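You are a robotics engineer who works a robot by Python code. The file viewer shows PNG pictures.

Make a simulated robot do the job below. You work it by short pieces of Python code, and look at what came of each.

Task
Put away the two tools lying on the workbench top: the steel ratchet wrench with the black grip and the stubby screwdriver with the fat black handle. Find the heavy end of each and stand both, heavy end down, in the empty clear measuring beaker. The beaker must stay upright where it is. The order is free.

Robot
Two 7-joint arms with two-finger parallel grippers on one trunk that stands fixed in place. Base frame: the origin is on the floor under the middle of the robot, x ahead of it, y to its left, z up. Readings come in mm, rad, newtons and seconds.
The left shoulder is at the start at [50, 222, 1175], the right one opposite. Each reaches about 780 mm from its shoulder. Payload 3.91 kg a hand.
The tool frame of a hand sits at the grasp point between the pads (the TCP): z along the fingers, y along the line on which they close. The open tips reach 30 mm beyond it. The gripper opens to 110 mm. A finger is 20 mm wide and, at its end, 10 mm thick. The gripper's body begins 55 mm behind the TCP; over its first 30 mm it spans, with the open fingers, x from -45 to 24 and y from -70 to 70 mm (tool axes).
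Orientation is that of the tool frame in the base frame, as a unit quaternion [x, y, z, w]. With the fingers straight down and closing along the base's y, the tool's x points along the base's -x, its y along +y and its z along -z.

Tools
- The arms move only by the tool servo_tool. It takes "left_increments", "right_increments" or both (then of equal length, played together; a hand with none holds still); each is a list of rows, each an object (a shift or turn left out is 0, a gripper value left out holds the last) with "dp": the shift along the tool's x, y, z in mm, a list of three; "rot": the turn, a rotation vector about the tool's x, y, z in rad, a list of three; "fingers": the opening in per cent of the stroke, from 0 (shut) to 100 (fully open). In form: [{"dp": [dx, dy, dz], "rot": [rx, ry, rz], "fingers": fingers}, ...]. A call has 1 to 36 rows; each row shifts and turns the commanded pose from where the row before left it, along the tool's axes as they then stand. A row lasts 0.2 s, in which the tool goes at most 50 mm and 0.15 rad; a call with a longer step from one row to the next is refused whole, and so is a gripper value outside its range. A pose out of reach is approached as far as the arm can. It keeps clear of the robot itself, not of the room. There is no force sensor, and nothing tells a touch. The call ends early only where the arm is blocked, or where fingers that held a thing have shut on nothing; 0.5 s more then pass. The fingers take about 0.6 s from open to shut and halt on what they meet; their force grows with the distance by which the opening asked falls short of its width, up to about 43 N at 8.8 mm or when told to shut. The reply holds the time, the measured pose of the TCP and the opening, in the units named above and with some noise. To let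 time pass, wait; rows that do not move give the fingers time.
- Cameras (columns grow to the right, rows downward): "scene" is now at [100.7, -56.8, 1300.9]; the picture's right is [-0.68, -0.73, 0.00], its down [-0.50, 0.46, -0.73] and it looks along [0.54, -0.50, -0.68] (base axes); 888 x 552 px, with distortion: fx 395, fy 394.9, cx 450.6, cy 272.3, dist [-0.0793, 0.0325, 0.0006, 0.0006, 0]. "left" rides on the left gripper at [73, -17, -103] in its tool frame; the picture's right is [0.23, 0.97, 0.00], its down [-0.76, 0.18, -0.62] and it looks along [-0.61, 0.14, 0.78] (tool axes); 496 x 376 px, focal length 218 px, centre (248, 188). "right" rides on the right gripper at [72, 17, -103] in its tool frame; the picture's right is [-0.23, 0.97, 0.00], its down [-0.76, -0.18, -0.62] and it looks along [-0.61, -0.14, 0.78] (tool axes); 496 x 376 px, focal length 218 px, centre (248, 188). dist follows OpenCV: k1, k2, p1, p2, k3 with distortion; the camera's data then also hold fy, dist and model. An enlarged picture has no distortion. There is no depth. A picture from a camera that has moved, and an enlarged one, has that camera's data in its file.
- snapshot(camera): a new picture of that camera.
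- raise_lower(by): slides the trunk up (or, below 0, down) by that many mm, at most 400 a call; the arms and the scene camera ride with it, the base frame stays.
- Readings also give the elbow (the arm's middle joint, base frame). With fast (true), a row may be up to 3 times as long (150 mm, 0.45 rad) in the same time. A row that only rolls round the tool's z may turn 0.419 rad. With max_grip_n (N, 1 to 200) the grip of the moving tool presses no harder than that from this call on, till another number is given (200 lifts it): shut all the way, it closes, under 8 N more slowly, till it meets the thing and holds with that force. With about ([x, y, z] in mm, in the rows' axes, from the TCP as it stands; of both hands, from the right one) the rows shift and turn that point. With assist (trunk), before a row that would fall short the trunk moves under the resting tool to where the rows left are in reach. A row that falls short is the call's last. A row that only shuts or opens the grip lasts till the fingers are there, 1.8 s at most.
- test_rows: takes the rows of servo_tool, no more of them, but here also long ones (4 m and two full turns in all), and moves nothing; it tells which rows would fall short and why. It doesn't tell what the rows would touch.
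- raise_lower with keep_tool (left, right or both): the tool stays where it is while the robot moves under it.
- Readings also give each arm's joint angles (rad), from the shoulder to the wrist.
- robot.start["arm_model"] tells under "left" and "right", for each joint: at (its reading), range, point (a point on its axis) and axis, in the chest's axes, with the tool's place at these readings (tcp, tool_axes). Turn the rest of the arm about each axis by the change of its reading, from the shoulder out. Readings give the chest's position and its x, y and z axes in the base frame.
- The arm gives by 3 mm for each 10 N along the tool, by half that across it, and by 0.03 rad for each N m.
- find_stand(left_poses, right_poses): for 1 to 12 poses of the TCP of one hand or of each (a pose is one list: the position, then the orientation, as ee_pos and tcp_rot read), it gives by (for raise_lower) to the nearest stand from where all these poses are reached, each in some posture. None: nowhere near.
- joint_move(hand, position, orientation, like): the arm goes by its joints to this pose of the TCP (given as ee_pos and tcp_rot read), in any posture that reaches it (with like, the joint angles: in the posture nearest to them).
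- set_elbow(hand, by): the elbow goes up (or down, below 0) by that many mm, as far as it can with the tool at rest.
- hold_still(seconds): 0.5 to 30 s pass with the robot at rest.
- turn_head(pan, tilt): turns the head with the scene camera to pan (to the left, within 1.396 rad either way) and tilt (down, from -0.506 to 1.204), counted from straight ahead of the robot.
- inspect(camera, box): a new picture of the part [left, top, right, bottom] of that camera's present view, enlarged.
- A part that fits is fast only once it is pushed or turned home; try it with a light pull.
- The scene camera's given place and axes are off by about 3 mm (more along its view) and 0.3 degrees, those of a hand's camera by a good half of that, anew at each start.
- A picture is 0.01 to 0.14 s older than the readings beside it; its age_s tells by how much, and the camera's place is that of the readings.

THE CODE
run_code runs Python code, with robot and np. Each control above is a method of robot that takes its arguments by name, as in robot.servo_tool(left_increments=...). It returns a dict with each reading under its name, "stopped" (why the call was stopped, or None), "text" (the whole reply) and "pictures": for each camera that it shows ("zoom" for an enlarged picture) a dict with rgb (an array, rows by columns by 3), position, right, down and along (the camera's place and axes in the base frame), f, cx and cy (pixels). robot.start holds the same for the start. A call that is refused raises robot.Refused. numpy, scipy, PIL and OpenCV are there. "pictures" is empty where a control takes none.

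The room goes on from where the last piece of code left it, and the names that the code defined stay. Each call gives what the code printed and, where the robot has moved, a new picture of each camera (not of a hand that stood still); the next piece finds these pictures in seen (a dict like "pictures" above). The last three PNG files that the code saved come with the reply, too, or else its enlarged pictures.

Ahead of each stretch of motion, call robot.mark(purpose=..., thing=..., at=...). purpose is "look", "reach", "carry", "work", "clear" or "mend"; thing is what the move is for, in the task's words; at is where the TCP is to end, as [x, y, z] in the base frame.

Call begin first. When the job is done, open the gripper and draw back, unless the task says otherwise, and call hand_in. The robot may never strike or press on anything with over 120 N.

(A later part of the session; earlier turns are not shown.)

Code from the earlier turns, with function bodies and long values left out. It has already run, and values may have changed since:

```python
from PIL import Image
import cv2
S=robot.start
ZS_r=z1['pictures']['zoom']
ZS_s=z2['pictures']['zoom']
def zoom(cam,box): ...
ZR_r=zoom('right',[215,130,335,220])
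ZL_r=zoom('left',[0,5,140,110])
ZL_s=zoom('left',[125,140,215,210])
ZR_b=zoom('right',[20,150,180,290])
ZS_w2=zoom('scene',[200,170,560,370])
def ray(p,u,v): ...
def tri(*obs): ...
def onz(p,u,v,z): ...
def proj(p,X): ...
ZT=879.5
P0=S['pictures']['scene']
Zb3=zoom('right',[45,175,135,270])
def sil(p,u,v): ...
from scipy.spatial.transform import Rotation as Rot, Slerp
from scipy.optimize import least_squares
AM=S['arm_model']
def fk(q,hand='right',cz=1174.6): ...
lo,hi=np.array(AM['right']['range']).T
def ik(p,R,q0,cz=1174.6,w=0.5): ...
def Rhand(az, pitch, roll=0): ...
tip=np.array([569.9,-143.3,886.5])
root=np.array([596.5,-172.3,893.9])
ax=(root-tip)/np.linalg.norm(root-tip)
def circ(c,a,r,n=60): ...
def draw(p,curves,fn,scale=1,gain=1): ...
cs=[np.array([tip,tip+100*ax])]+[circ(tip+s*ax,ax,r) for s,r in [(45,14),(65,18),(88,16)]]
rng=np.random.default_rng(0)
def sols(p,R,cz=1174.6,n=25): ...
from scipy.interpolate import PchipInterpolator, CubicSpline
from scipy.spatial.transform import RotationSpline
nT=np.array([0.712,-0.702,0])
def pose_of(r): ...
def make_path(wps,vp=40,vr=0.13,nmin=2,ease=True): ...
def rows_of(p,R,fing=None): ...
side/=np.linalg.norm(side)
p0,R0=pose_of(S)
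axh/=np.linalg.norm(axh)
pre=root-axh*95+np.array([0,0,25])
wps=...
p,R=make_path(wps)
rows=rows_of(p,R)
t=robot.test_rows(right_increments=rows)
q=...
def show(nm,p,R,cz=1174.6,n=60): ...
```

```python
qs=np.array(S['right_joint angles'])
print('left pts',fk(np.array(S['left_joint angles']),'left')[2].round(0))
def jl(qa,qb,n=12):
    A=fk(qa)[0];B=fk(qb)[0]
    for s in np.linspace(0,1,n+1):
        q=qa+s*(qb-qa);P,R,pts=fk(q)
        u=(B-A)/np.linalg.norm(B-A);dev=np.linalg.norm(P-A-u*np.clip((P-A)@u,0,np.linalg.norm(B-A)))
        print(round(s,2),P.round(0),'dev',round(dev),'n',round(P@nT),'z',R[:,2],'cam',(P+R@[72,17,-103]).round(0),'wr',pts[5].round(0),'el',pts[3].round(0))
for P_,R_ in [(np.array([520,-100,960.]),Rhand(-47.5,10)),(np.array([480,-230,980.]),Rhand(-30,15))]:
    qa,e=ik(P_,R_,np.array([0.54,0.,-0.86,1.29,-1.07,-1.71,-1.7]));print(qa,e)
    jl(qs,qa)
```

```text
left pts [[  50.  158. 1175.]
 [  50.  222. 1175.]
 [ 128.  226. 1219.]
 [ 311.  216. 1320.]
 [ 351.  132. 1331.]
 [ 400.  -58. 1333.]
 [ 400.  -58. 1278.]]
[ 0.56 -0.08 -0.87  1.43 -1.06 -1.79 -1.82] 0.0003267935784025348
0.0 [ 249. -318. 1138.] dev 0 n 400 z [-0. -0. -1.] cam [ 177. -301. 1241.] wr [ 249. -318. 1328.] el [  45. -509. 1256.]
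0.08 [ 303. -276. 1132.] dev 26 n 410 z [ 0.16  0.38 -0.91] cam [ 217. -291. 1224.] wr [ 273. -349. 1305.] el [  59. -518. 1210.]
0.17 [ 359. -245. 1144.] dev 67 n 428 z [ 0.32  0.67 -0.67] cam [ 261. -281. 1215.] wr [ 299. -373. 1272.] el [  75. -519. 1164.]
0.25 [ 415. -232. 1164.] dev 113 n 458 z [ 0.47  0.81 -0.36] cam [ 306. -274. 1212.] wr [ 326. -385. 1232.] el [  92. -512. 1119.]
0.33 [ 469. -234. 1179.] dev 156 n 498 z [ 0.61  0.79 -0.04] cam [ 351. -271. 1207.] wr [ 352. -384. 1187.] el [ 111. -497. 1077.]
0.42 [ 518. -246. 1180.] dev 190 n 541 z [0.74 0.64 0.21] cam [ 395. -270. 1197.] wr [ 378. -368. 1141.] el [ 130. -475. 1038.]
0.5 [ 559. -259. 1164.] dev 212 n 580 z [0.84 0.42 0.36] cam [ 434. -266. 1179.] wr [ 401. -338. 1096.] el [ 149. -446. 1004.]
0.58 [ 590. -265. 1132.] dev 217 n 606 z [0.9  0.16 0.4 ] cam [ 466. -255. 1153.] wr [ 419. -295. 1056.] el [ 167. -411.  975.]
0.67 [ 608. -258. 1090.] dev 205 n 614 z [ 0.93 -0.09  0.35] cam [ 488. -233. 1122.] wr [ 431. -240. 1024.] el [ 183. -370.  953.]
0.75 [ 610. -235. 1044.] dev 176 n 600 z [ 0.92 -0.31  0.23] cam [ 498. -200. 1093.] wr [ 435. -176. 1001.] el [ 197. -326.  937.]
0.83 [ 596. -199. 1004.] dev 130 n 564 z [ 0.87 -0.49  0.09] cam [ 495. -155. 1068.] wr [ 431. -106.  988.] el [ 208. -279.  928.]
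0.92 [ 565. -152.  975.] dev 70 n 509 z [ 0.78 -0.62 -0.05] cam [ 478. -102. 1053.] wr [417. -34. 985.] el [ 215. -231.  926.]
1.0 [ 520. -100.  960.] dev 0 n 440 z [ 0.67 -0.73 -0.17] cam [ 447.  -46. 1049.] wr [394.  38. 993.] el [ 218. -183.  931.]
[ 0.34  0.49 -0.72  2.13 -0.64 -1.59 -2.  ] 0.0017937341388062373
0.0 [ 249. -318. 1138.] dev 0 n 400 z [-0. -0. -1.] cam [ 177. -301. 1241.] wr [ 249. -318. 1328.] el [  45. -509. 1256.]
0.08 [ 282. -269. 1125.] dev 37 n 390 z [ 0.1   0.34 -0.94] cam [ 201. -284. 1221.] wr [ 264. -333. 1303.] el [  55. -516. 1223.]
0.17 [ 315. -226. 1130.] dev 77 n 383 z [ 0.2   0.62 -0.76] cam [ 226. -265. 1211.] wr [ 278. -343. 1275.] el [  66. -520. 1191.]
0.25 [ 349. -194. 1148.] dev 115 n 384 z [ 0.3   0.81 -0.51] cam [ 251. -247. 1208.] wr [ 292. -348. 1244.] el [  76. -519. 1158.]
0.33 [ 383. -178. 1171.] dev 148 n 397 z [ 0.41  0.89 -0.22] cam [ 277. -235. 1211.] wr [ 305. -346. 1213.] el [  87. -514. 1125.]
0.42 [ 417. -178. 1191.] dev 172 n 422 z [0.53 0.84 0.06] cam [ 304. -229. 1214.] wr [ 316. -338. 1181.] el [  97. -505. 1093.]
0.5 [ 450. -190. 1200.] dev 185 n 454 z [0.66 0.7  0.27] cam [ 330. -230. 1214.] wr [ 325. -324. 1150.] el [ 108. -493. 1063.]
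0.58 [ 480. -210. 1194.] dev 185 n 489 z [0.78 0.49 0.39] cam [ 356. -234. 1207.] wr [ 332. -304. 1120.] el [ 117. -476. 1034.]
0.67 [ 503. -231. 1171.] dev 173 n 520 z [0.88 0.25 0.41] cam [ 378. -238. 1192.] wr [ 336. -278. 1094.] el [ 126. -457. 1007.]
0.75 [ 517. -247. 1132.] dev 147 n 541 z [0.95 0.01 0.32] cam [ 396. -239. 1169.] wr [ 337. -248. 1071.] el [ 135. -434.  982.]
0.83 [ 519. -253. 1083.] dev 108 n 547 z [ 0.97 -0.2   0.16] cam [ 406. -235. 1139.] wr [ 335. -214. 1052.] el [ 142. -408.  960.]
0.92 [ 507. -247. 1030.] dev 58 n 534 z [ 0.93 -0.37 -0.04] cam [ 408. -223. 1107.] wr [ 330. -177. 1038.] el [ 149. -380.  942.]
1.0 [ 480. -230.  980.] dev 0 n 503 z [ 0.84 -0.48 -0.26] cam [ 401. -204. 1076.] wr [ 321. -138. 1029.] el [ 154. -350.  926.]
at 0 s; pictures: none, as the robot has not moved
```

```python
def maxdev(qa,qb):
    A=fk(qa)[0];B=fk(qb)[0];u=(B-A)/np.linalg.norm(B-A);m=0
    for s in np.linspace(0,1,25):
        P=fk(qa+s*(qb-qa))[0];m=max(m,np.linalg.norm(P-A-u*np.clip((P-A)@u,0,np.linalg.norm(B-A))))
    return m
for P_,az,pt in [([520,-100,960],-47.5,20),([540,-130,960],-47.5,10),([540,-130,960],-47.5,20),([535,-120,950],-47.5,15),([535,-120,950],-47.5,25),([520,-150,960],-42,20)]:
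    for j2 in (-0.1,0.1):
        qa,e=ik(np.array(P_,float),Rhand(az,pt),np.array([0.54+j2,j2,-0.86-j2*2,1.29,-1.07+2*j2,-1.71,-1.7]));print(P_,az,pt,qa,round(e,1),round(maxdev(qs,qa)),fk(qa)[2][3].round(0))
```

```text
[520, -100, 960] -47.5 20 [ 0.48 -0.21 -0.66  1.49 -1.1  -1.71 -1.97] 0.0 225 [ 197. -148.  926.]
[520, -100, 960] -47.5 20 [ 0.66 -0.03 -0.93  1.49 -0.77 -1.92 -1.81] 0.0 232 [ 243. -198.  948.]
[540, -130, 960] -47.5 10 [ 0.49 -0.11 -0.68  1.44 -1.17 -1.62 -1.88] 0.0 209 [ 202. -176.  922.]
[540, -130, 960] -47.5 10 [ 0.68  0.06 -0.98  1.44 -0.85 -1.84 -1.74] 0.0 213 [ 246. -223.  949.]
[540, -130, 960] -47.5 20 [ 0.5  -0.15 -0.61  1.49 -1.04 -1.65 -1.98] 0.0 224 [ 206. -166.  927.]
[540, -130, 960] -47.5 20 [ 0.68  0.04 -0.89  1.49 -0.73 -1.86 -1.81] 0.0 227 [ 247. -218.  951.]
[535, -120, 950] -47.5 15 [ 0.48 -0.15 -0.66  1.44 -1.12 -1.64 -1.9 ] 0.0 218 [ 199. -165.  923.]
[535, -120, 950] -47.5 15 [ 0.66  0.03 -0.95  1.44 -0.81 -1.85 -1.75] 0.0 223 [ 243. -214.  947.]
[535, -120, 950] -47.5 25 [ 0.5  -0.19 -0.58  1.49 -1.   -1.68 -2.  ] 0.0 234 [ 204. -156.  928.]
[535, -120, 950] -47.5 25 [ 0.67  0.01 -0.86  1.49 -0.68 -1.88 -1.82] 0.0 237 [ 245. -209.  949.]
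[520, -150, 960] -42 20 [ 0.41 -0.04 -0.63  1.7  -0.96 -1.62 -2.06] 0.0 204 [ 184. -200.  909.]
[520, -150, 960] -42 20 [ 0.61  0.17 -0.9   1.7  -0.69 -1.84 -1.86] 0.0 211 [ 229. -256.  939.]
at 0 s; pictures: none, as the robot has not moved
```

```python
robot.mark(purpose='reach',thing='stubby screwdriver',at=[575,-149,897])
cands=[([532,-105,955],-47.5,10),([525,-135,958],-44,8),([505,-160,960],-38,8)]
for P_,az,pt in cands:
    qa,e=ik(np.array(P_,float),Rhand(az,pt),np.array([0.58,0.0,-0.9,1.35,-1.0,-1.75,-1.75]))
    try:
        r=robot.joint_move(hand='right',position=[float(x) for x in P_],orientation=[float(x) for x in Rot.from_matrix(Rhand(az,pt)).as_quat()],like=[float(x) for x in qa])
        print(P_,qa,r['text']);break
    except robot.Refused as ex: print('refused',P_,round(maxdev(qs,qa)),ex)
```

```text
[532, -105, 955] [ 0.6  -0.06 -0.9   1.39 -1.   -1.79 -1.78] clock: 5.4
left_ee_pos: [399.8, -59.0, 1142.4]
left_tcp_rot: [-0.001, 1.0, 0.0, 0.0]
left_opening: 110.0
left_joint angles: [2.087, 0.045, -1.688, 1.391, -1.049, 1.581, -1.822]
left_elbow: [310.0, 213.2, 1323.0]
right_ee_pos: [532.7, -105.6, 954.9]
right_tcp_rot: [0.701, -0.307, 0.589, 0.259]
right_opening: 110.0
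right_joint angles: [0.6, -0.059, -0.894, 1.388, -1.005, -1.785, -1.78]
right_elbow: [224.6, -189.4, 937.4]
trunk travel left (down, up): [-417.0, 65.0]
chest position: [0.1, 1.0, 1174.8]
chest axes: [[1.0, 0.0, 0.0], [0.0, 1.0, 0.0], [0.0, 0.0, 1.0]]
head pan, tilt: [-0.752, 0.745]
at 5 s; pictures: scene, right
```

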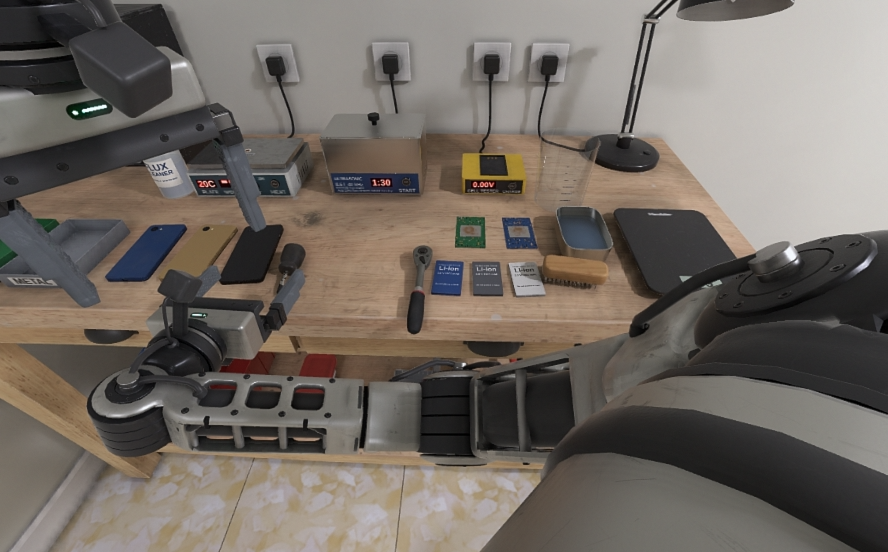

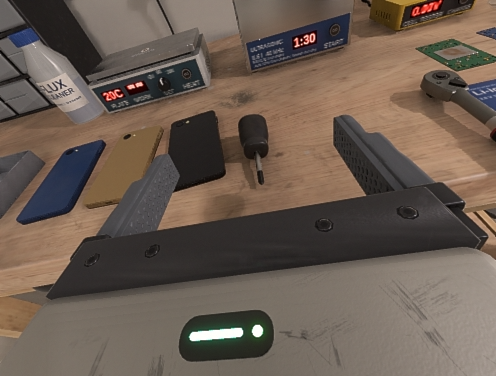

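```python
cur=r
P1=seen['scene'];H1=seen['right']
H1s=zoom('right',[205,105,310,195])
H1r=zoom('right',[405,55,496,135])
B1=zoom('scene',[525,125,615,215])
```

```text
at 5 s; pictures: 018_zoom.png, 019_zoom.png, 020_zoom.png
```

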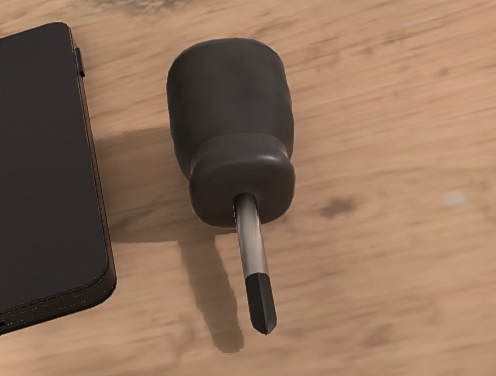

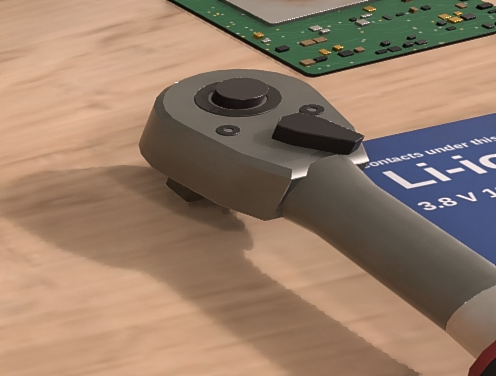

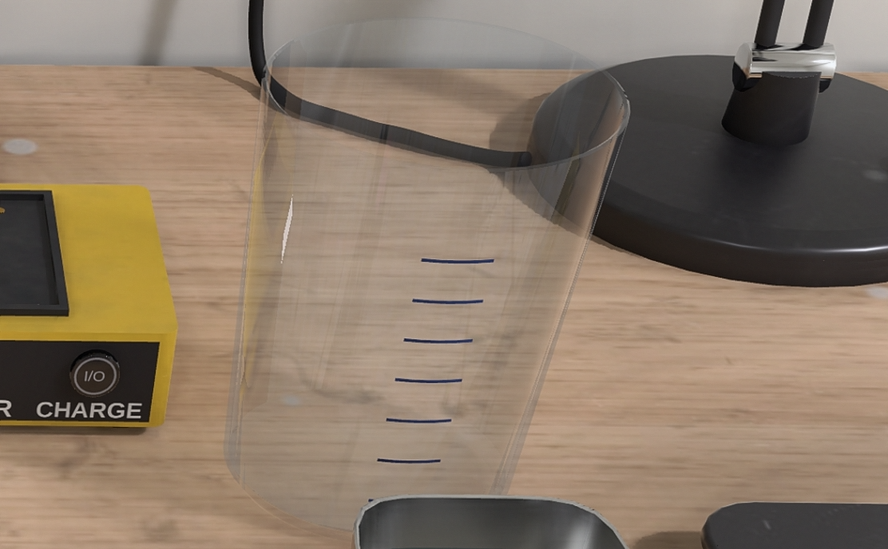

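```python
rim=[(B1,630,108),(B1,262,78),(B1,500,169),(B1,580,157),(B1,400,16),(B1,290,42),(B1,600,70),(B1,615,138)]
base=[(B1,225,455),(B1,240,487),(B1,280,517),(B1,340,537)]
rim2=[(Zb3,107,270),(Zb3,165,231),(Zb3,128,305)]
def res(x):
    cx,cy,rb,rt,h=x;o=[]
    for p,u,v in rim:o.append(np.linalg.norm(onz(p,u,v,ZT+h)[:2]-[cx,cy])-rt)
    for p,u,v in rim2:o.append(0.3*(np.linalg.norm(onz(p,u,v,ZT+h)[:2]-[cx,cy])-rt))
    for p,u,v in base:o.append(np.linalg.norm(onz(p,u,v,ZT)[:2]-[cx,cy])-rb)
    for p,u,v in [(B1,508,490),(B1,570,300),(B1,241,280),(B1,228,410)]:
        zs=np.linspace(0,h,200);o.append(min(np.linalg.norm(onz(p,u,v,ZT+z)[:2]-[cx,cy])-(rb+(rt-rb)*z/h) for z in zs))
    return o
f=least_squares(res,[440,-665,46,50,130]);print(f.x,f.fun)
BK=f.x
up=np.array([0,0,1.])
def bcurves(BK=BK): return [circ(np.array([BK[0],BK[1],ZT]),up,BK[2]),circ(np.array([BK[0],BK[1],ZT+BK[4]]),up,BK[3])]
draw(B1,bcurves(),'a.png');draw(Zb3,bcurves(),'b.png',2)
print('tip',tri((ZS_s,361,472),(ZL_s,330,108),(H1s,267,334)),tri((ZL_s,330,108),(H1s,267,334)))
print('edge',tri((ZS_s,384,412),(ZL_s,294,129),(H1s,257,280)))
print('root',tri((ZS_s,421,322),(ZL_s,240,164),(H1s,245,201)))
print('spot',tri((ZS_s,543,351),(H1s,339,207)),onz(ZS_s,543,351,ZT),onz(H1s,339,207,ZT))
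print('spot2',tri((ZS_s,662,375),(H1s,454,199)),onz(ZS_s,662,375,ZT),onz(H1s,454,199,ZT))
print('button',tri((ZS_r,408,93),(ZR_r,177,297),(ZL_r,152,297),(H1r,240,88)))
print('screwL',tri((ZS_r,380,121),(ZR_r,204,288),(ZL_r,192,300),(H1r,228,130)))
print('pcb',tri((ZS_r,562,82),(ZR_r,58,274),(ZL_r,26,224),(H1r,309,76)))
print('pcb hand cams',tri((ZR_r,58,274),(H1r,309,76)))
```

```text
[ 442.24 -665.79   46.13   52.64  128.66] [ 0.16  0.48 -0.42  0.08  1.28 -0.41 -1.02 -0.06 -0.63  2.33 -3.09 -0.48
 -0.39 -0.03 -0.02  0.71  0.43  0.2  -0.09]
tip (array([ 565.93, -142.55,  890.95]), array([1.45, 1.97, 0.94])) (array([ 561.69, -139.42,  898.07]), array([0.27, 0.27]))
edge (array([ 576.75, -153.82,  893.25]), array([1.2 , 1.49, 0.71]))
root (array([ 593.46, -171.51,  897.46]), array([1.44, 1.67, 0.76]))
spot (array([ 581.72, -192.87,  883.39]), array([0.33, 0.33])) [ 585.73 -193.93  879.5 ] [ 585.05 -196.65  879.5 ]
spot2 (array([ 557.28, -209.26,  882.23]), array([0.39, 0.39])) [ 559.73 -209.98  879.5 ] [ 559.32 -212.38  879.5 ]
button (array([ 479.98, -350.35,  906.53]), array([1.82, 2.52, 1.96, 1.91]))
screwL (array([ 478.27, -336.29,  904.22]), array([1.58, 1.83, 2.01, 1.64]))
pcb (array([ 470.99, -411.71,  882.51]), array([1.86, 2.51, 2.18, 2.22]))
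pcb hand cams (array([ 470.66, -412.07,  882.51]), array([2.33, 2.33]))
at 5 s; pictures: a.png, b.png
```

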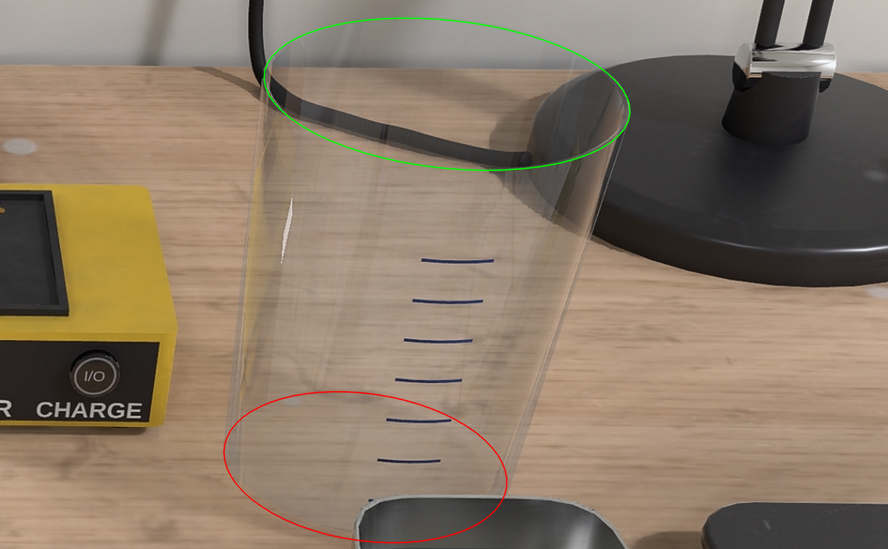

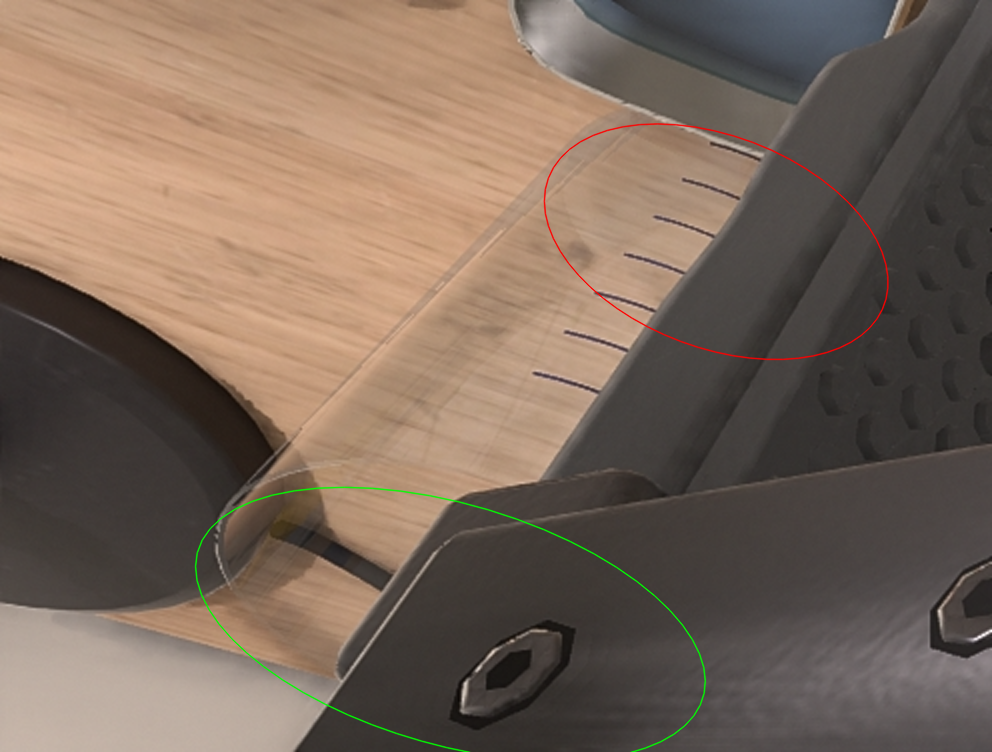

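```python
views=[]  # (picture, camera, pose id)
for p in (ZS_r,ZS_s,ZS_w2): views.append((p,'scene','s0'))
for p in (ZR_r,ZR_b): views.append((p,'right','r0'))
for p in (ZL_r,ZL_s): views.append((p,'left','l0'))
for p in (H1s,H1r): views.append((p,'right','r1'))
H1a=zoom('right',[240,0,420,130]);H1b=zoom('right',[360,0,496,100]);H1c=zoom('right',[70,30,250,170]);H1d=zoom('right',[130,100,380,250])
S1a=zoom('scene',[290,160,440,260]);S1b=zoom('scene',[420,160,570,260]);S1c=zoom('scene',[170,160,320,260]);S1d=zoom('scene',[190,235,330,330])
L1a=zoom('left',[0,100,150,230]);L1b=zoom('left',[120,80,330,240])
views+=[(H1a,'right','r1'),(H1b,'right','r1'),(H1c,'right','r1'),(S1a,'scene','s0'),(S1b,'scene','s0'),(S1c,'scene','s0'),(L1a,'left','l1')]
def save(p,fn,s=1,gain=1): draw(p,[],fn,s,gain)
save(S1d,'a.png');save(H1d,'b.png',2);save(L1b,'c.png',2)
for p in (P0,S1a,S1b,ZL_r,L1a,L1b,H1,H1s,H1a): print(p['position'],p['along'].tolist())
Pc,Rc=pose_of(cur);print(Rc.T@(H1['position']-Pc),R0.T@(ZR_r['position']-p0))
```

```text
[ 100.7  -56.8 1300.9] [0.5367, -0.502, -0.6782]
[ 100.7  -56.7 1301.1] [0.5367, -0.5021, -0.6782]
[ 100.7  -56.7 1301.1] [0.5367, -0.5021, -0.6782]
[ 327.6  -74.4 1248.6] [0.6075, 0.1425, -0.7814]
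[ 327.5  -74.4 1248.3] [0.6073, 0.1427, -0.7815]
[ 327.5  -74.4 1248.3] [0.6073, 0.1427, -0.7815]
[ 459.7  -51.1 1044.4] [0.5549, -0.3948, -0.7322]
[ 459.7  -51.1 1044.4] [0.5549, -0.3948, -0.7322]
[ 459.7  -51.1 1044.4] [0.5549, -0.3948, -0.7322]
[  72.77   16.93 -103.57] [  71.66   16.14 -104.94]
at 5 s; pictures: a.png, b.png, c.png
```

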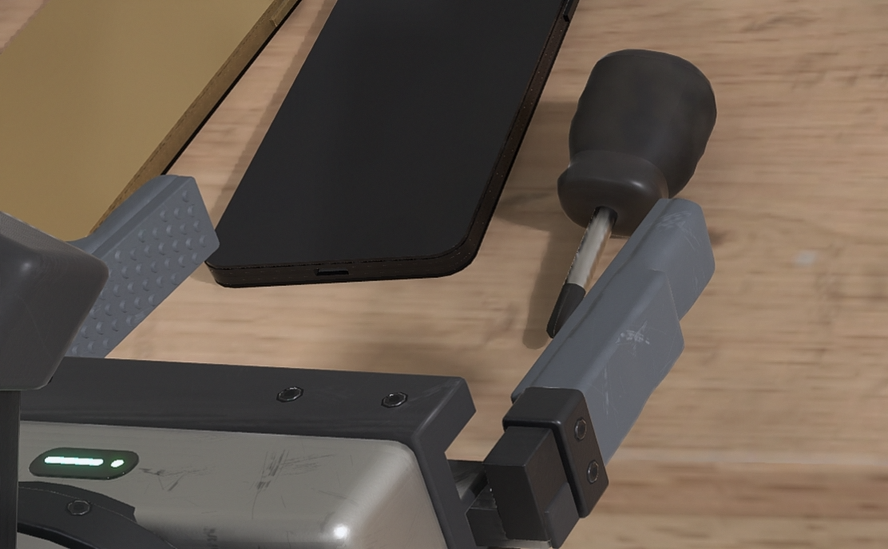

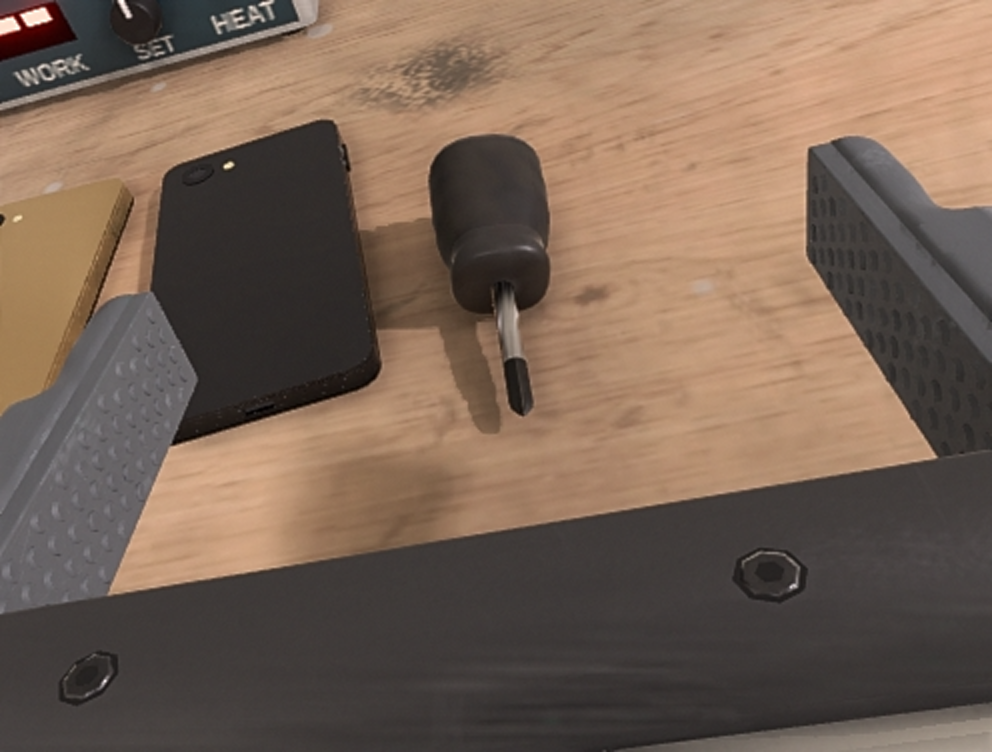

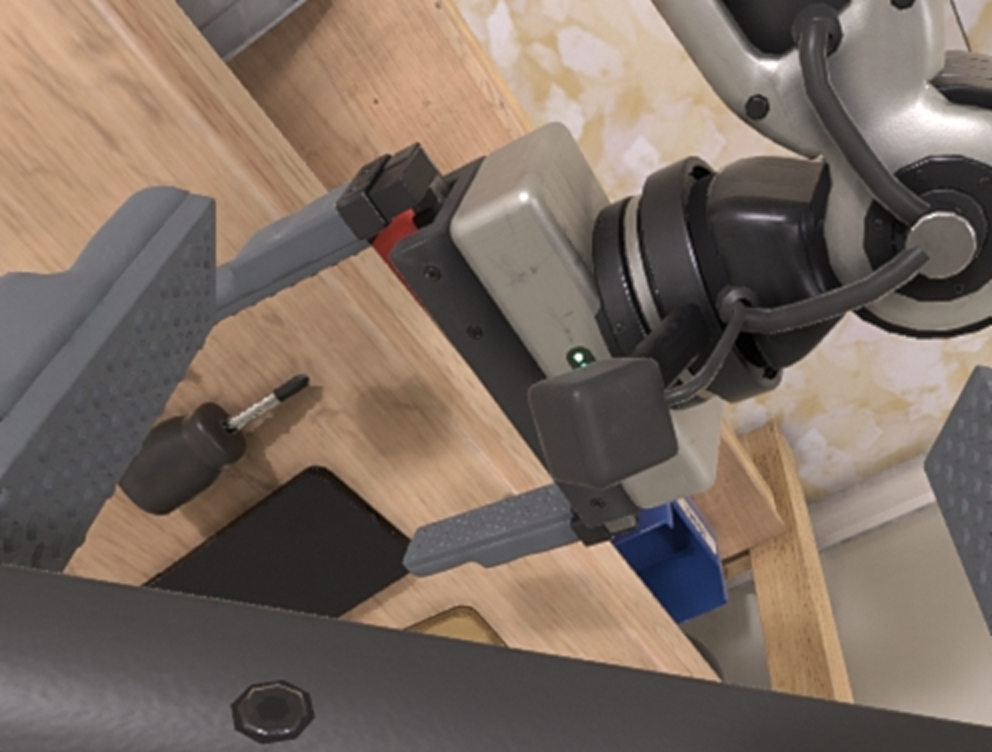

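```python
RES=0.7
gx,gy=np.meshgrid(np.arange(200,900,RES),np.arange(-850,60,RES))
def rect(p,z=881):
    X=np.stack([gx.ravel(),gy.ravel(),np.full(gx.size,z)],1)
    uv=proj(p,X).astype(np.float32);ok=((X-p['position'])@p['along']>0)
    h,w=p['rgb'].shape[:2]
    ok&=(uv[:,0]>1)&(uv[:,0]<w-2)&(uv[:,1]>1)&(uv[:,1]<h-2)&(X@nT>478)
    im=cv2.remap(p['rgb'],uv[:,0].reshape(gx.shape),uv[:,1].reshape(gx.shape),cv2.INTER_LINEAR).astype(np.float32)
    b=cv2.GaussianBlur(im,(0,0),1.5)
    wood=(b[...,0]>b[...,2]*1.18)&(b[...,0]>70)&(b[...,0]<b[...,2]*1.9)&(b[...,0]>b[...,1]*1.1)
    g=np.log(im.mean(2)+5);g=cv2.GaussianBlur(g,(0,0),1.3)-cv2.GaussianBlur(g,(0,0),6)
    m=cv2.erode((ok.reshape(gx.shape)&wood).astype(np.uint8),np.ones((9,9)))
    return g,m
def matches(va,vb,A,B,W=22,Sr=14):
    out=[];ma=cv2.erode(A[1],np.ones((2*W+1,2*W+1)));mb=cv2.erode(B[1],np.ones((2*W+9,2*W+9)))
    for i in range(50,gx.shape[0]-50,24):
        for j in range(50,gx.shape[1]-50,24):
            if not(ma[i,j] and mb[i,j]):continue
            c=cv2.matchTemplate(B[0][i-W-Sr:i+W+Sr+1,j-W-Sr:j+W+Sr+1],A[0][i-W:i+W+1,j-W:j+W+1],cv2.TM_CCOEFF_NORMED)
            k,l=np.unravel_index(c.argmax(),c.shape)
            if c.max()<0.72 or min(k,l)<1 or max(k,l)>2*Sr-1:continue
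            dk=0.5*(c[k-1,l]-c[k+1,l])/(c[k-1,l]-2*c[k,l]+c[k+1,l]);dl=0.5*(c[k,l-1]-c[k,l+1])/(c[k,l-1]-2*c[k,l]+c[k,l+1])
            Xa=np.array([gx[i,j],gy[i,j],881]);Xb=Xa+RES*np.array([l+dl-Sr,k+dk-Sr,0])
            out.append(((va,*proj(va[0],Xa)[0]),(vb,*proj(vb[0],Xb)[0])))
    return out
views+=[(H1d,'right','r1'),(L1b,'left','l1')]
RC=[rect(v[0]) for v in views];M=[]
from collections import Counter
for i in range(len(views)):
    for j in range(i+1,len(views)):
        if views[i][2]!=views[j][2] and not(views[i][1]==views[j][1]=='left'): M+=matches(views[i],views[j],RC[i],RC[j])
print(len(M),Counter((a[0][2],b[0][2]) for a,b in M))
def fing(P,R,op):
    return [P+np.array([[10,s*op/2,-30],[10,s*op/2,30],[-10,s*op/2,30],[-10,s*op/2,-30]])@R.T for s in (1,-1)]
draw(S1d,fing(Pc,Rc,110),'a.png');draw(H1d,fing(Pc,Rc,110),'b.png',2);draw(L1b,fing(Pc,Rc,110),'c.png',2)
```

```text
613 Counter({('s0', 'r1'): 294, ('r1', 's0'): 149, ('s0', 'l1'): 96, ('r1', 'l1'): 42, ('s0', 'r0'): 21, ('s0', 'l0'): 6, ('r0', 'l0'): 2, ('l1', 'r1'): 2, ('r0', 's0'): 1})
at 5 s; pictures: a.png, b.png, c.png
```

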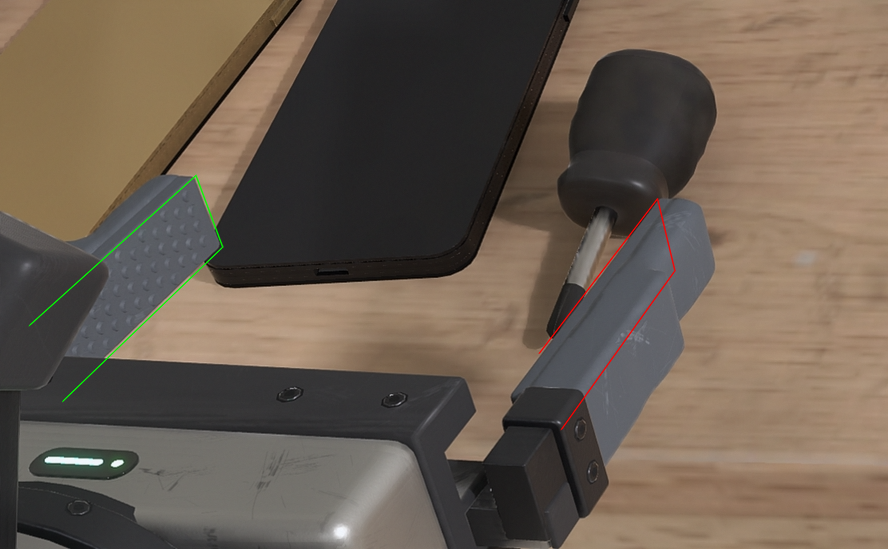

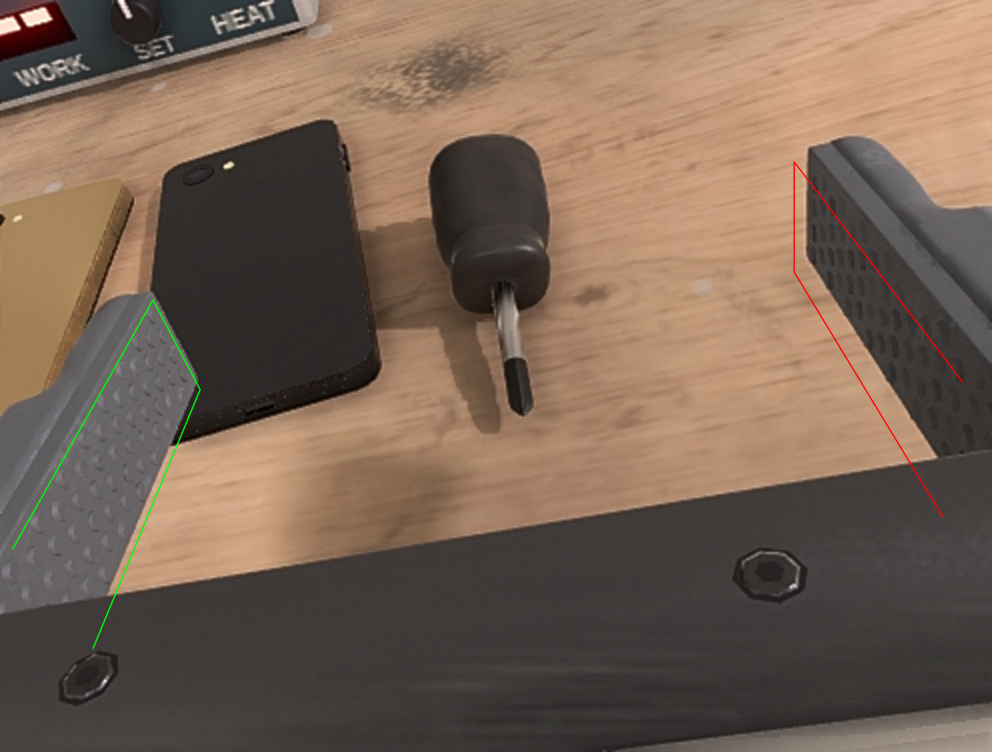

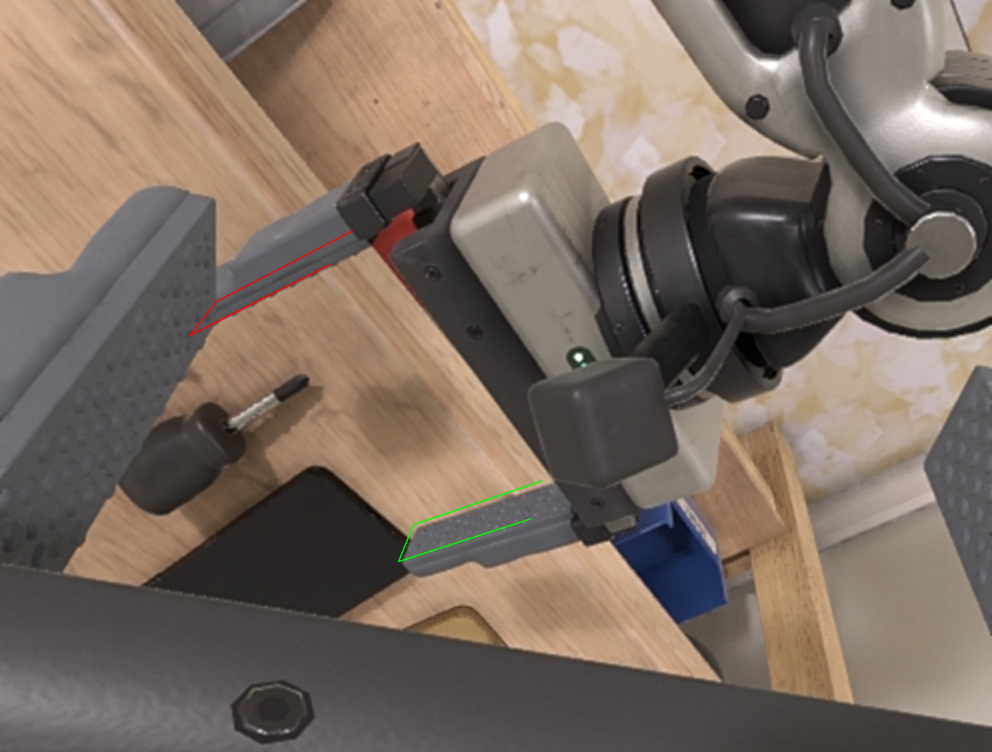

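```python
CI={'scene':0,'right':1,'left':2};PI={'r0':0,'r1':1,'l0':2,'l1':2}
def corr(p,cam,x=None,pid=None):
    x=CAL if x is None else x
    c=x[6*CI[cam]:6*CI[cam]+6].copy()
    if pid in PI: c=c+x[19+6*PI[pid]:25+6*PI[pid]]
    A=np.stack([p['right'],p['down'],p['along']],1);A2=A@Rot.from_rotvec(np.radians(c[3:])).as_matrix()
    q=dict(p);q['position']=p['position']+A@c[:3];q['right'],q['down'],q['along']=A2.T;return q
def onzv(p,uv,z):
    d=p['along']+np.outer((uv[:,0]-p['cx'])/p['f'],p['right'])+np.outer((uv[:,1]-p['cy'])/p['f'],p['down'])
    return p['position']+d*((z-p['position'][2])/d[:,2])[:,None]
G={}
for a,b in M: G.setdefault((id(a[0]),id(b[0])),[a[0],b[0],[],[]]);g=G[(id(a[0]),id(b[0]))];g[2].append(a[1:]);g[3].append(b[1:])
T=lambda v:Pc+Rc@np.array(v,float)
known=[((H1d,'right','r1'),T([10,55,30]),(807/2,147/2)),((H1d,'right','r1'),T([-10,55,30]),(806/2,257/2)),((H1d,'right','r1'),T([10,-55,30]),(152/2,291/2)),((H1d,'right','r1'),T([-10,-55,30]),(197/2,379/2)),
((S1d,'scene','s0'),T([10,-55,30]),(194,177)),((S1d,'scene','s0'),T([-10,-55,30]),(220,246)),((S1d,'scene','s0'),T([10,55,30]),(660,198)),((L1b,'left','l1'),T([10,-55,30]),(402/2,563/2)),((L1b,'left','l1'),T([-10,-55,30]),(417/2,527/2))]
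free=[[((ZS_r,'scene','s0'),380,121),((ZR_r,'right','r0'),204,288),((ZL_r,'left','l0'),192,300),((H1r,'right','r1'),228,130)],
[((ZS_r,'scene','s0'),433,122),((ZR_r,'right','r0'),175,274),((ZL_r,'left','l0'),151,262),((H1r,'right','r1'),311,109)],
[((ZS_r,'scene','s0'),475,145),((ZR_r,'right','r0'),144,253),((ZL_r,'left','l0'),137,235)],
[((ZS_r,'scene','s0'),604,151),((ZR_r,'right','r0'),72,213),((ZL_r,'left','l0'),27,127)],
[((ZS_s,'scene','s0'),361,472),((ZL_s,'left','l0'),330,108),((H1s,'right','r1'),267,334)],
[((S1d,'scene','s0'),395,399),((L1b,'left','l1'),432/2,272/2),((H1,'right','r1'),408,212)],
[((S1d,'scene','s0'),290,394),((L1b,'left','l1'),476/2,332/2),((H1d,'right','r1'),770/2,573/2)]]
sig=np.r_[3,3,4.5,.3,.3,.3,1.8,1.8,2.7,.18,.18,.18,1.8,1.8,2.7,.18,.18,.18]
def ba(x):
    o=[x[:18]/sig,x[19:]/np.tile([.5,.5,.5,.08,.08,.08],3)]
    for va,vb,ua,ub in G.values():
        d=(onzv(corr(va[0],va[1],x,va[2]),np.array(ua),x[18])-onzv(corr(vb[0],vb[1],x,vb[2]),np.array(ub),x[18]))[:,:2].ravel()
        o.append(np.sign(d)*np.sqrt(np.log1p((d/0.5)**2))*0.5)
    for v,X,uv in known:
        oo,d=ray(corr(v[0],v[1],x,v[2]),*uv);o.append(np.cross(X-oo,d)/0.6)
    for ob in free:
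        oo=[(corr(v[0],v[1],x,v[2]),u,w) for v,u,w in ob];X,_=tri(*oo)
        for p,u,w in oo: a,d=ray(p,u,w);o.append(np.cross(X-a,d)/0.5)
    return np.concatenate(o)
f=least_squares(ba,np.r_[np.zeros(18),881,np.zeros(18)]);CAL=f.x
print(CAL[:18].reshape(3,6),CAL[18],CAL[19:].reshape(3,6),np.sqrt(np.diag(np.linalg.inv(f.jac.T@f.jac)))[18],f.fun[-90:])
ZT=CAL[18]
cS=lambda p:corr(p,'scene');cR=lambda p,pid=None:corr(p,'right',None,pid);cL=lambda p:corr(p,'left',None,'l0')
tip,e=tri((cS(ZS_s),361,472),(cL(ZL_s),330,108),(cR(H1s,'r1'),267,334));print('tip',tip,e)
print('edge',tri((cS(ZS_s),384,414),(cL(ZL_s),294,129),(cR(H1s,'r1'),257,282)))
root,e=tri((cS(ZS_s),421,324),(cL(ZL_s),240,164),(cR(H1s,'r1'),245,202));print('root',root,e)
ax=(root-tip)/np.linalg.norm(root-tip);print(np.linalg.norm(root-tip),np.degrees(np.arctan2(ax[1],ax[0])),np.degrees(np.arcsin(ax[2])))
rim=[(cS(p),u,v) for p,u,v in rim];base=[(cS(p),u,v) for p,u,v in base];rim2=[(cR(p,'r0'),u,v) for p,u,v in rim2];B1raw=B1;B1=cS(B1)
f=least_squares(res,[440,-665,46,50,130]);print(f.x,f.fun);BK=f.x
draw(cR(Zb3,'r0'),bcurves(BK),'a.png',2)
print('edge from left cam',[onz(cL(L1b),u/2,v/2,ZT)@nT for u,v in [(228,65),(325,185),(665,625)]])
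print('edge from right cam',[onz(cR(ZR_r,'r0'),u,v,ZT)@nT for u,v in [(232,0),(440,127)]])
# lower edge of front face seen by scene
for n_ in (466,470,474):
    o,d=ray(cS(ZS_w2),400,441);print(n_,o+d*(n_-o@nT)/(d@nT))
print('top edge scene',onz(cS(ZS_r),600,426,ZT)@nT,onz(cS(S1d),750,462,ZT)@nT)
```

```text
[[-0.98 -1.04  2.58 -0.27 -0.02  0.29]
 [-1.23  1.42  2.67 -0.06  0.09  0.1 ]
 [-1.08 -1.1   1.28 -0.01 -0.08 -0.24]] 880.1943553985349 [[-0.07  0.13  0.1  -0.02 -0.02 -0.03]
 [-0.02 -0.02 -0.01  0.01  0.04  0.04]
 [-0.08 -0.09  0.04 -0.   -0.02 -0.05]] 0.6661130292356576 [ 0.28  0.64  0.13 -0.01 -0.74  0.27  0.15  0.5   0.17  0.07 -0.7   0.15
 -0.17  0.81 -0.46  0.19 -0.15  0.19  0.22 -0.86  0.22  0.09  0.23 -0.08
 -0.17 -0.33 -0.12  0.14 -0.27  0.27  0.05  0.18 -0.37 -0.02  0.23 -0.19
 -0.2  -0.07 -0.16  0.55 -0.23  0.41 -0.35  0.08 -0.19  0.24  0.28  0.
  0.04 -0.12  0.05 -0.29 -0.12 -0.01 -0.4  -0.41  0.01  0.35  0.91  0.02
 -0.13 -0.37  0.28 -0.26  0.34 -0.36  0.54 -0.92  0.54 -0.13  0.52 -0.4
  0.07 -0.27  0.11 -0.12  0.41 -0.09  0.03 -0.14  0.11 -0.13  0.13 -0.16
  0.35  0.11  0.2  -0.23 -0.19  0.04]
tip [ 568.79 -143.61  887.18] [0.28 0.6  0.34]
edge (array([ 580.25, -155.11,  888.46]), array([0.12, 0.15, 0.26]))
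root [ 597.15 -173.05  892.71] [0.23 0.31 0.1 ]
41.25336026222198 -46.07516837441147 7.709431079089334
[ 438.25 -657.91   45.77   51.76  126.97] [ 0.37  0.53 -0.6   0.23  0.74 -0.36 -1.17  0.22 -0.15  0.13 -0.96 -0.42
 -0.26  0.07  0.04  0.32  0.39  0.25 -0.07]
edge from left cam [np.float64(449.2187135293684), np.float64(449.39073170226953), np.float64(457.0028714373885)]
edge from right cam [np.float64(453.80624737082906), np.float64(454.58491704309404)]
466 [ 455.8  -201.52  836.43]
470 [ 459.81 -203.15  831.16]
474 [ 463.82 -204.79  825.89]
top edge scene 469.2123160934363 470.95530879874974
at 5 s; pictures: a.png
```

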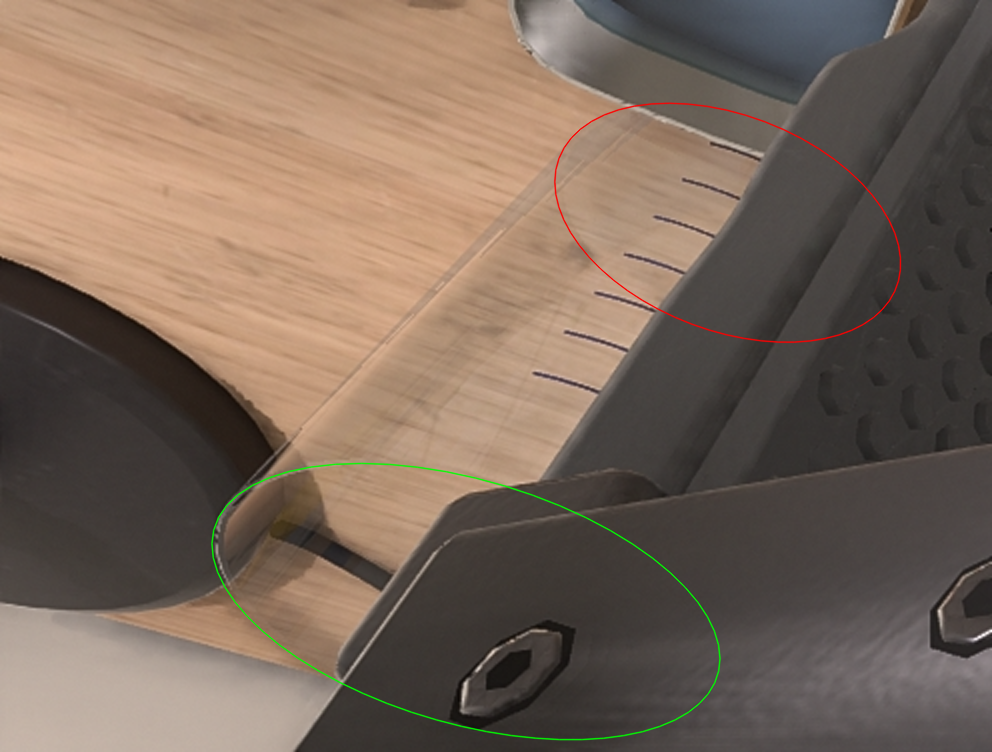

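```python
Rg=Rhand(-46.1,5)
ft=root-ax*6.5;ft[2]=ZT+13.0
Pg=ft-30*Rg[:,2];print(Pg,'body n',(Pg+Rg@[-20,70,-55])@nT,(Pg+Rg@[-20,-70,-55])@nT)
Pc,Rc=pose_of(cur)
p,R=make_path([(Pc,Rc),(Pg-Rg[:,2]*16+[0,0,9],Rg),(Pg,Rg)],vp=14,vr=0.05)
rows=rows_of(p,R,{0:24})
print(len(rows),robot.test_rows(right_increments=rows)['text'])
robot.mark(purpose='reach',thing='stubby screwdriver',at=[float(x) for x in Pg])
cur=robot.servo_tool(right_increments=rows);print(cur['text'])
Pc,Rc=pose_of(cur);print(Pc-Pg,np.degrees(Rot.from_matrix(Rg.T@Rc).as_rotvec()))
H2=zoom('right',[185,90,325,230]);L2=zoom('left',[125,115,265,220]);S2=zoom('scene',[240,232,330,322])
```

```text
[ 571.96 -146.88  895.81] body n 451.99905422147623 455.67605735082464
7 every row is in reach
clock: 7.2
left_ee_pos: [399.9, -59.1, 1142.7]
left_tcp_rot: [-0.001, 1.0, 0.0, 0.0]
left_opening: 110.0
left_joint angles: [2.087, 0.047, -1.688, 1.391, -1.049, 1.581, -1.822]
left_elbow: [311.1, 215.3, 1319.1]
right_ee_pos: [571.8, -146.7, 896.6]
right_tcp_rot: [0.678, -0.291, 0.621, 0.264]
right_opening: 26.4
right_joint angles: [0.613, -0.002, -0.895, 1.124, -1.018, -1.587, -1.538]
right_elbow: [229.3, -206.0, 936.8]
right joints allow a turn about the tool's z of: [4.538, -2.269]
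trunk travel left (down, up): [-417.0, 65.0]
chest position: [0.1, 1.0, 1174.8]
chest axes: [[1.0, 0.0, 0.0], [0.0, 1.0, 0.0], [0.0, 0.0, 1.0]]
head pan, tilt: [-0.752, 0.745]
[-0.16  0.18  0.79] [-0.16 -0.11  0.21]
at 7 s; pictures: scene, right, 033_zoom.png, 034_zoom.png, 035_zoom.png
```

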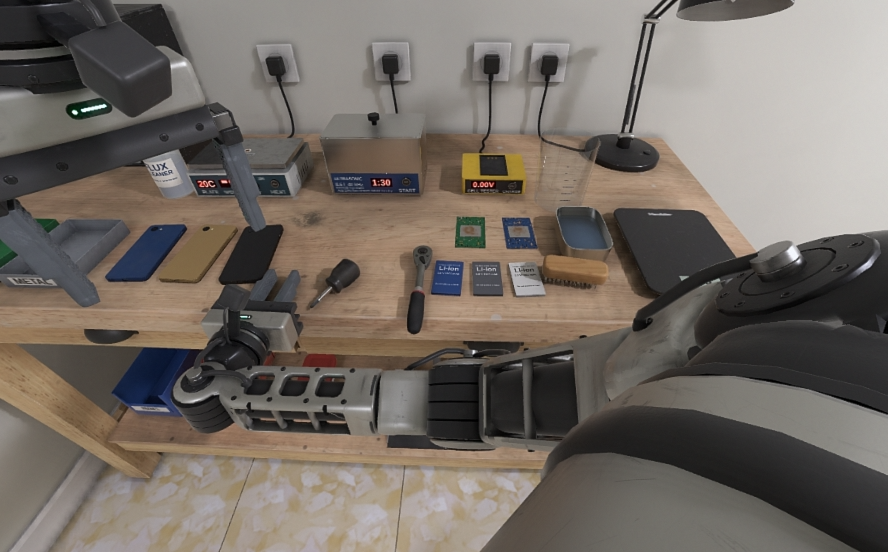

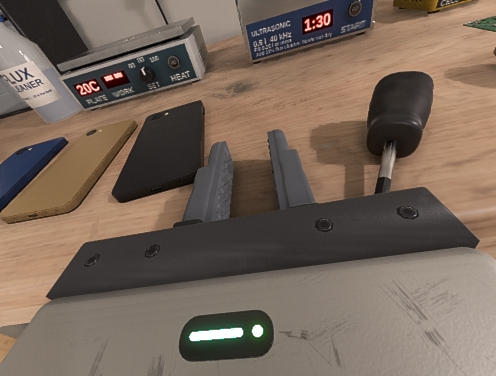

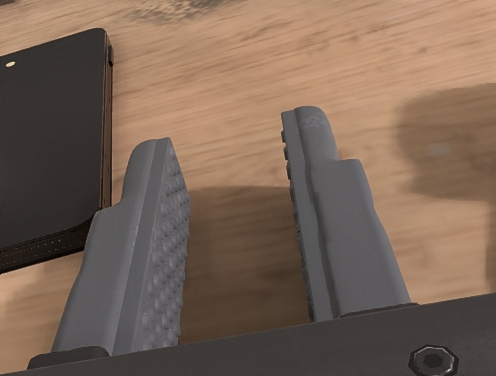

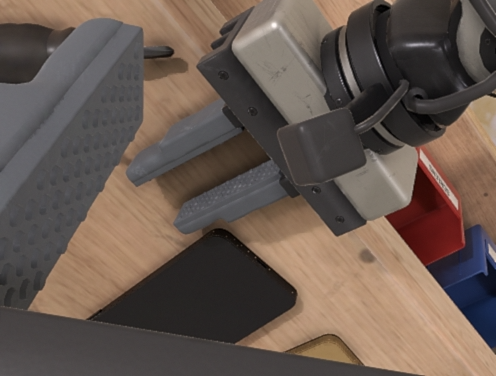

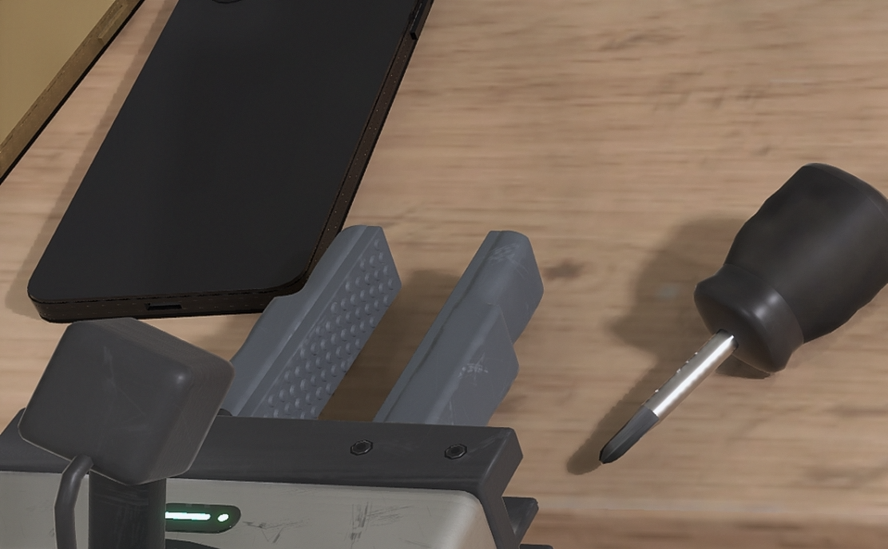

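```python
Sa=zoom('scene',[290,245,375,320]);Ha=zoom('right',[320,55,480,205]);La=zoom('left',[90,100,190,165])
import time
Sb=zoom('scene',[290,245,375,320])
print(np.abs(cv2.GaussianBlur(Sa['rgb'].astype(float)-Sb['rgb'],(0,0),3)).max())
save(Sb,'a.png',1,1.4);save(Ha,'b.png',2,1.4);save(La,'c.png',2,1.4)
```

```text
0.9002569937157251
at 7 s; pictures: a.png, b.png, c.png
```

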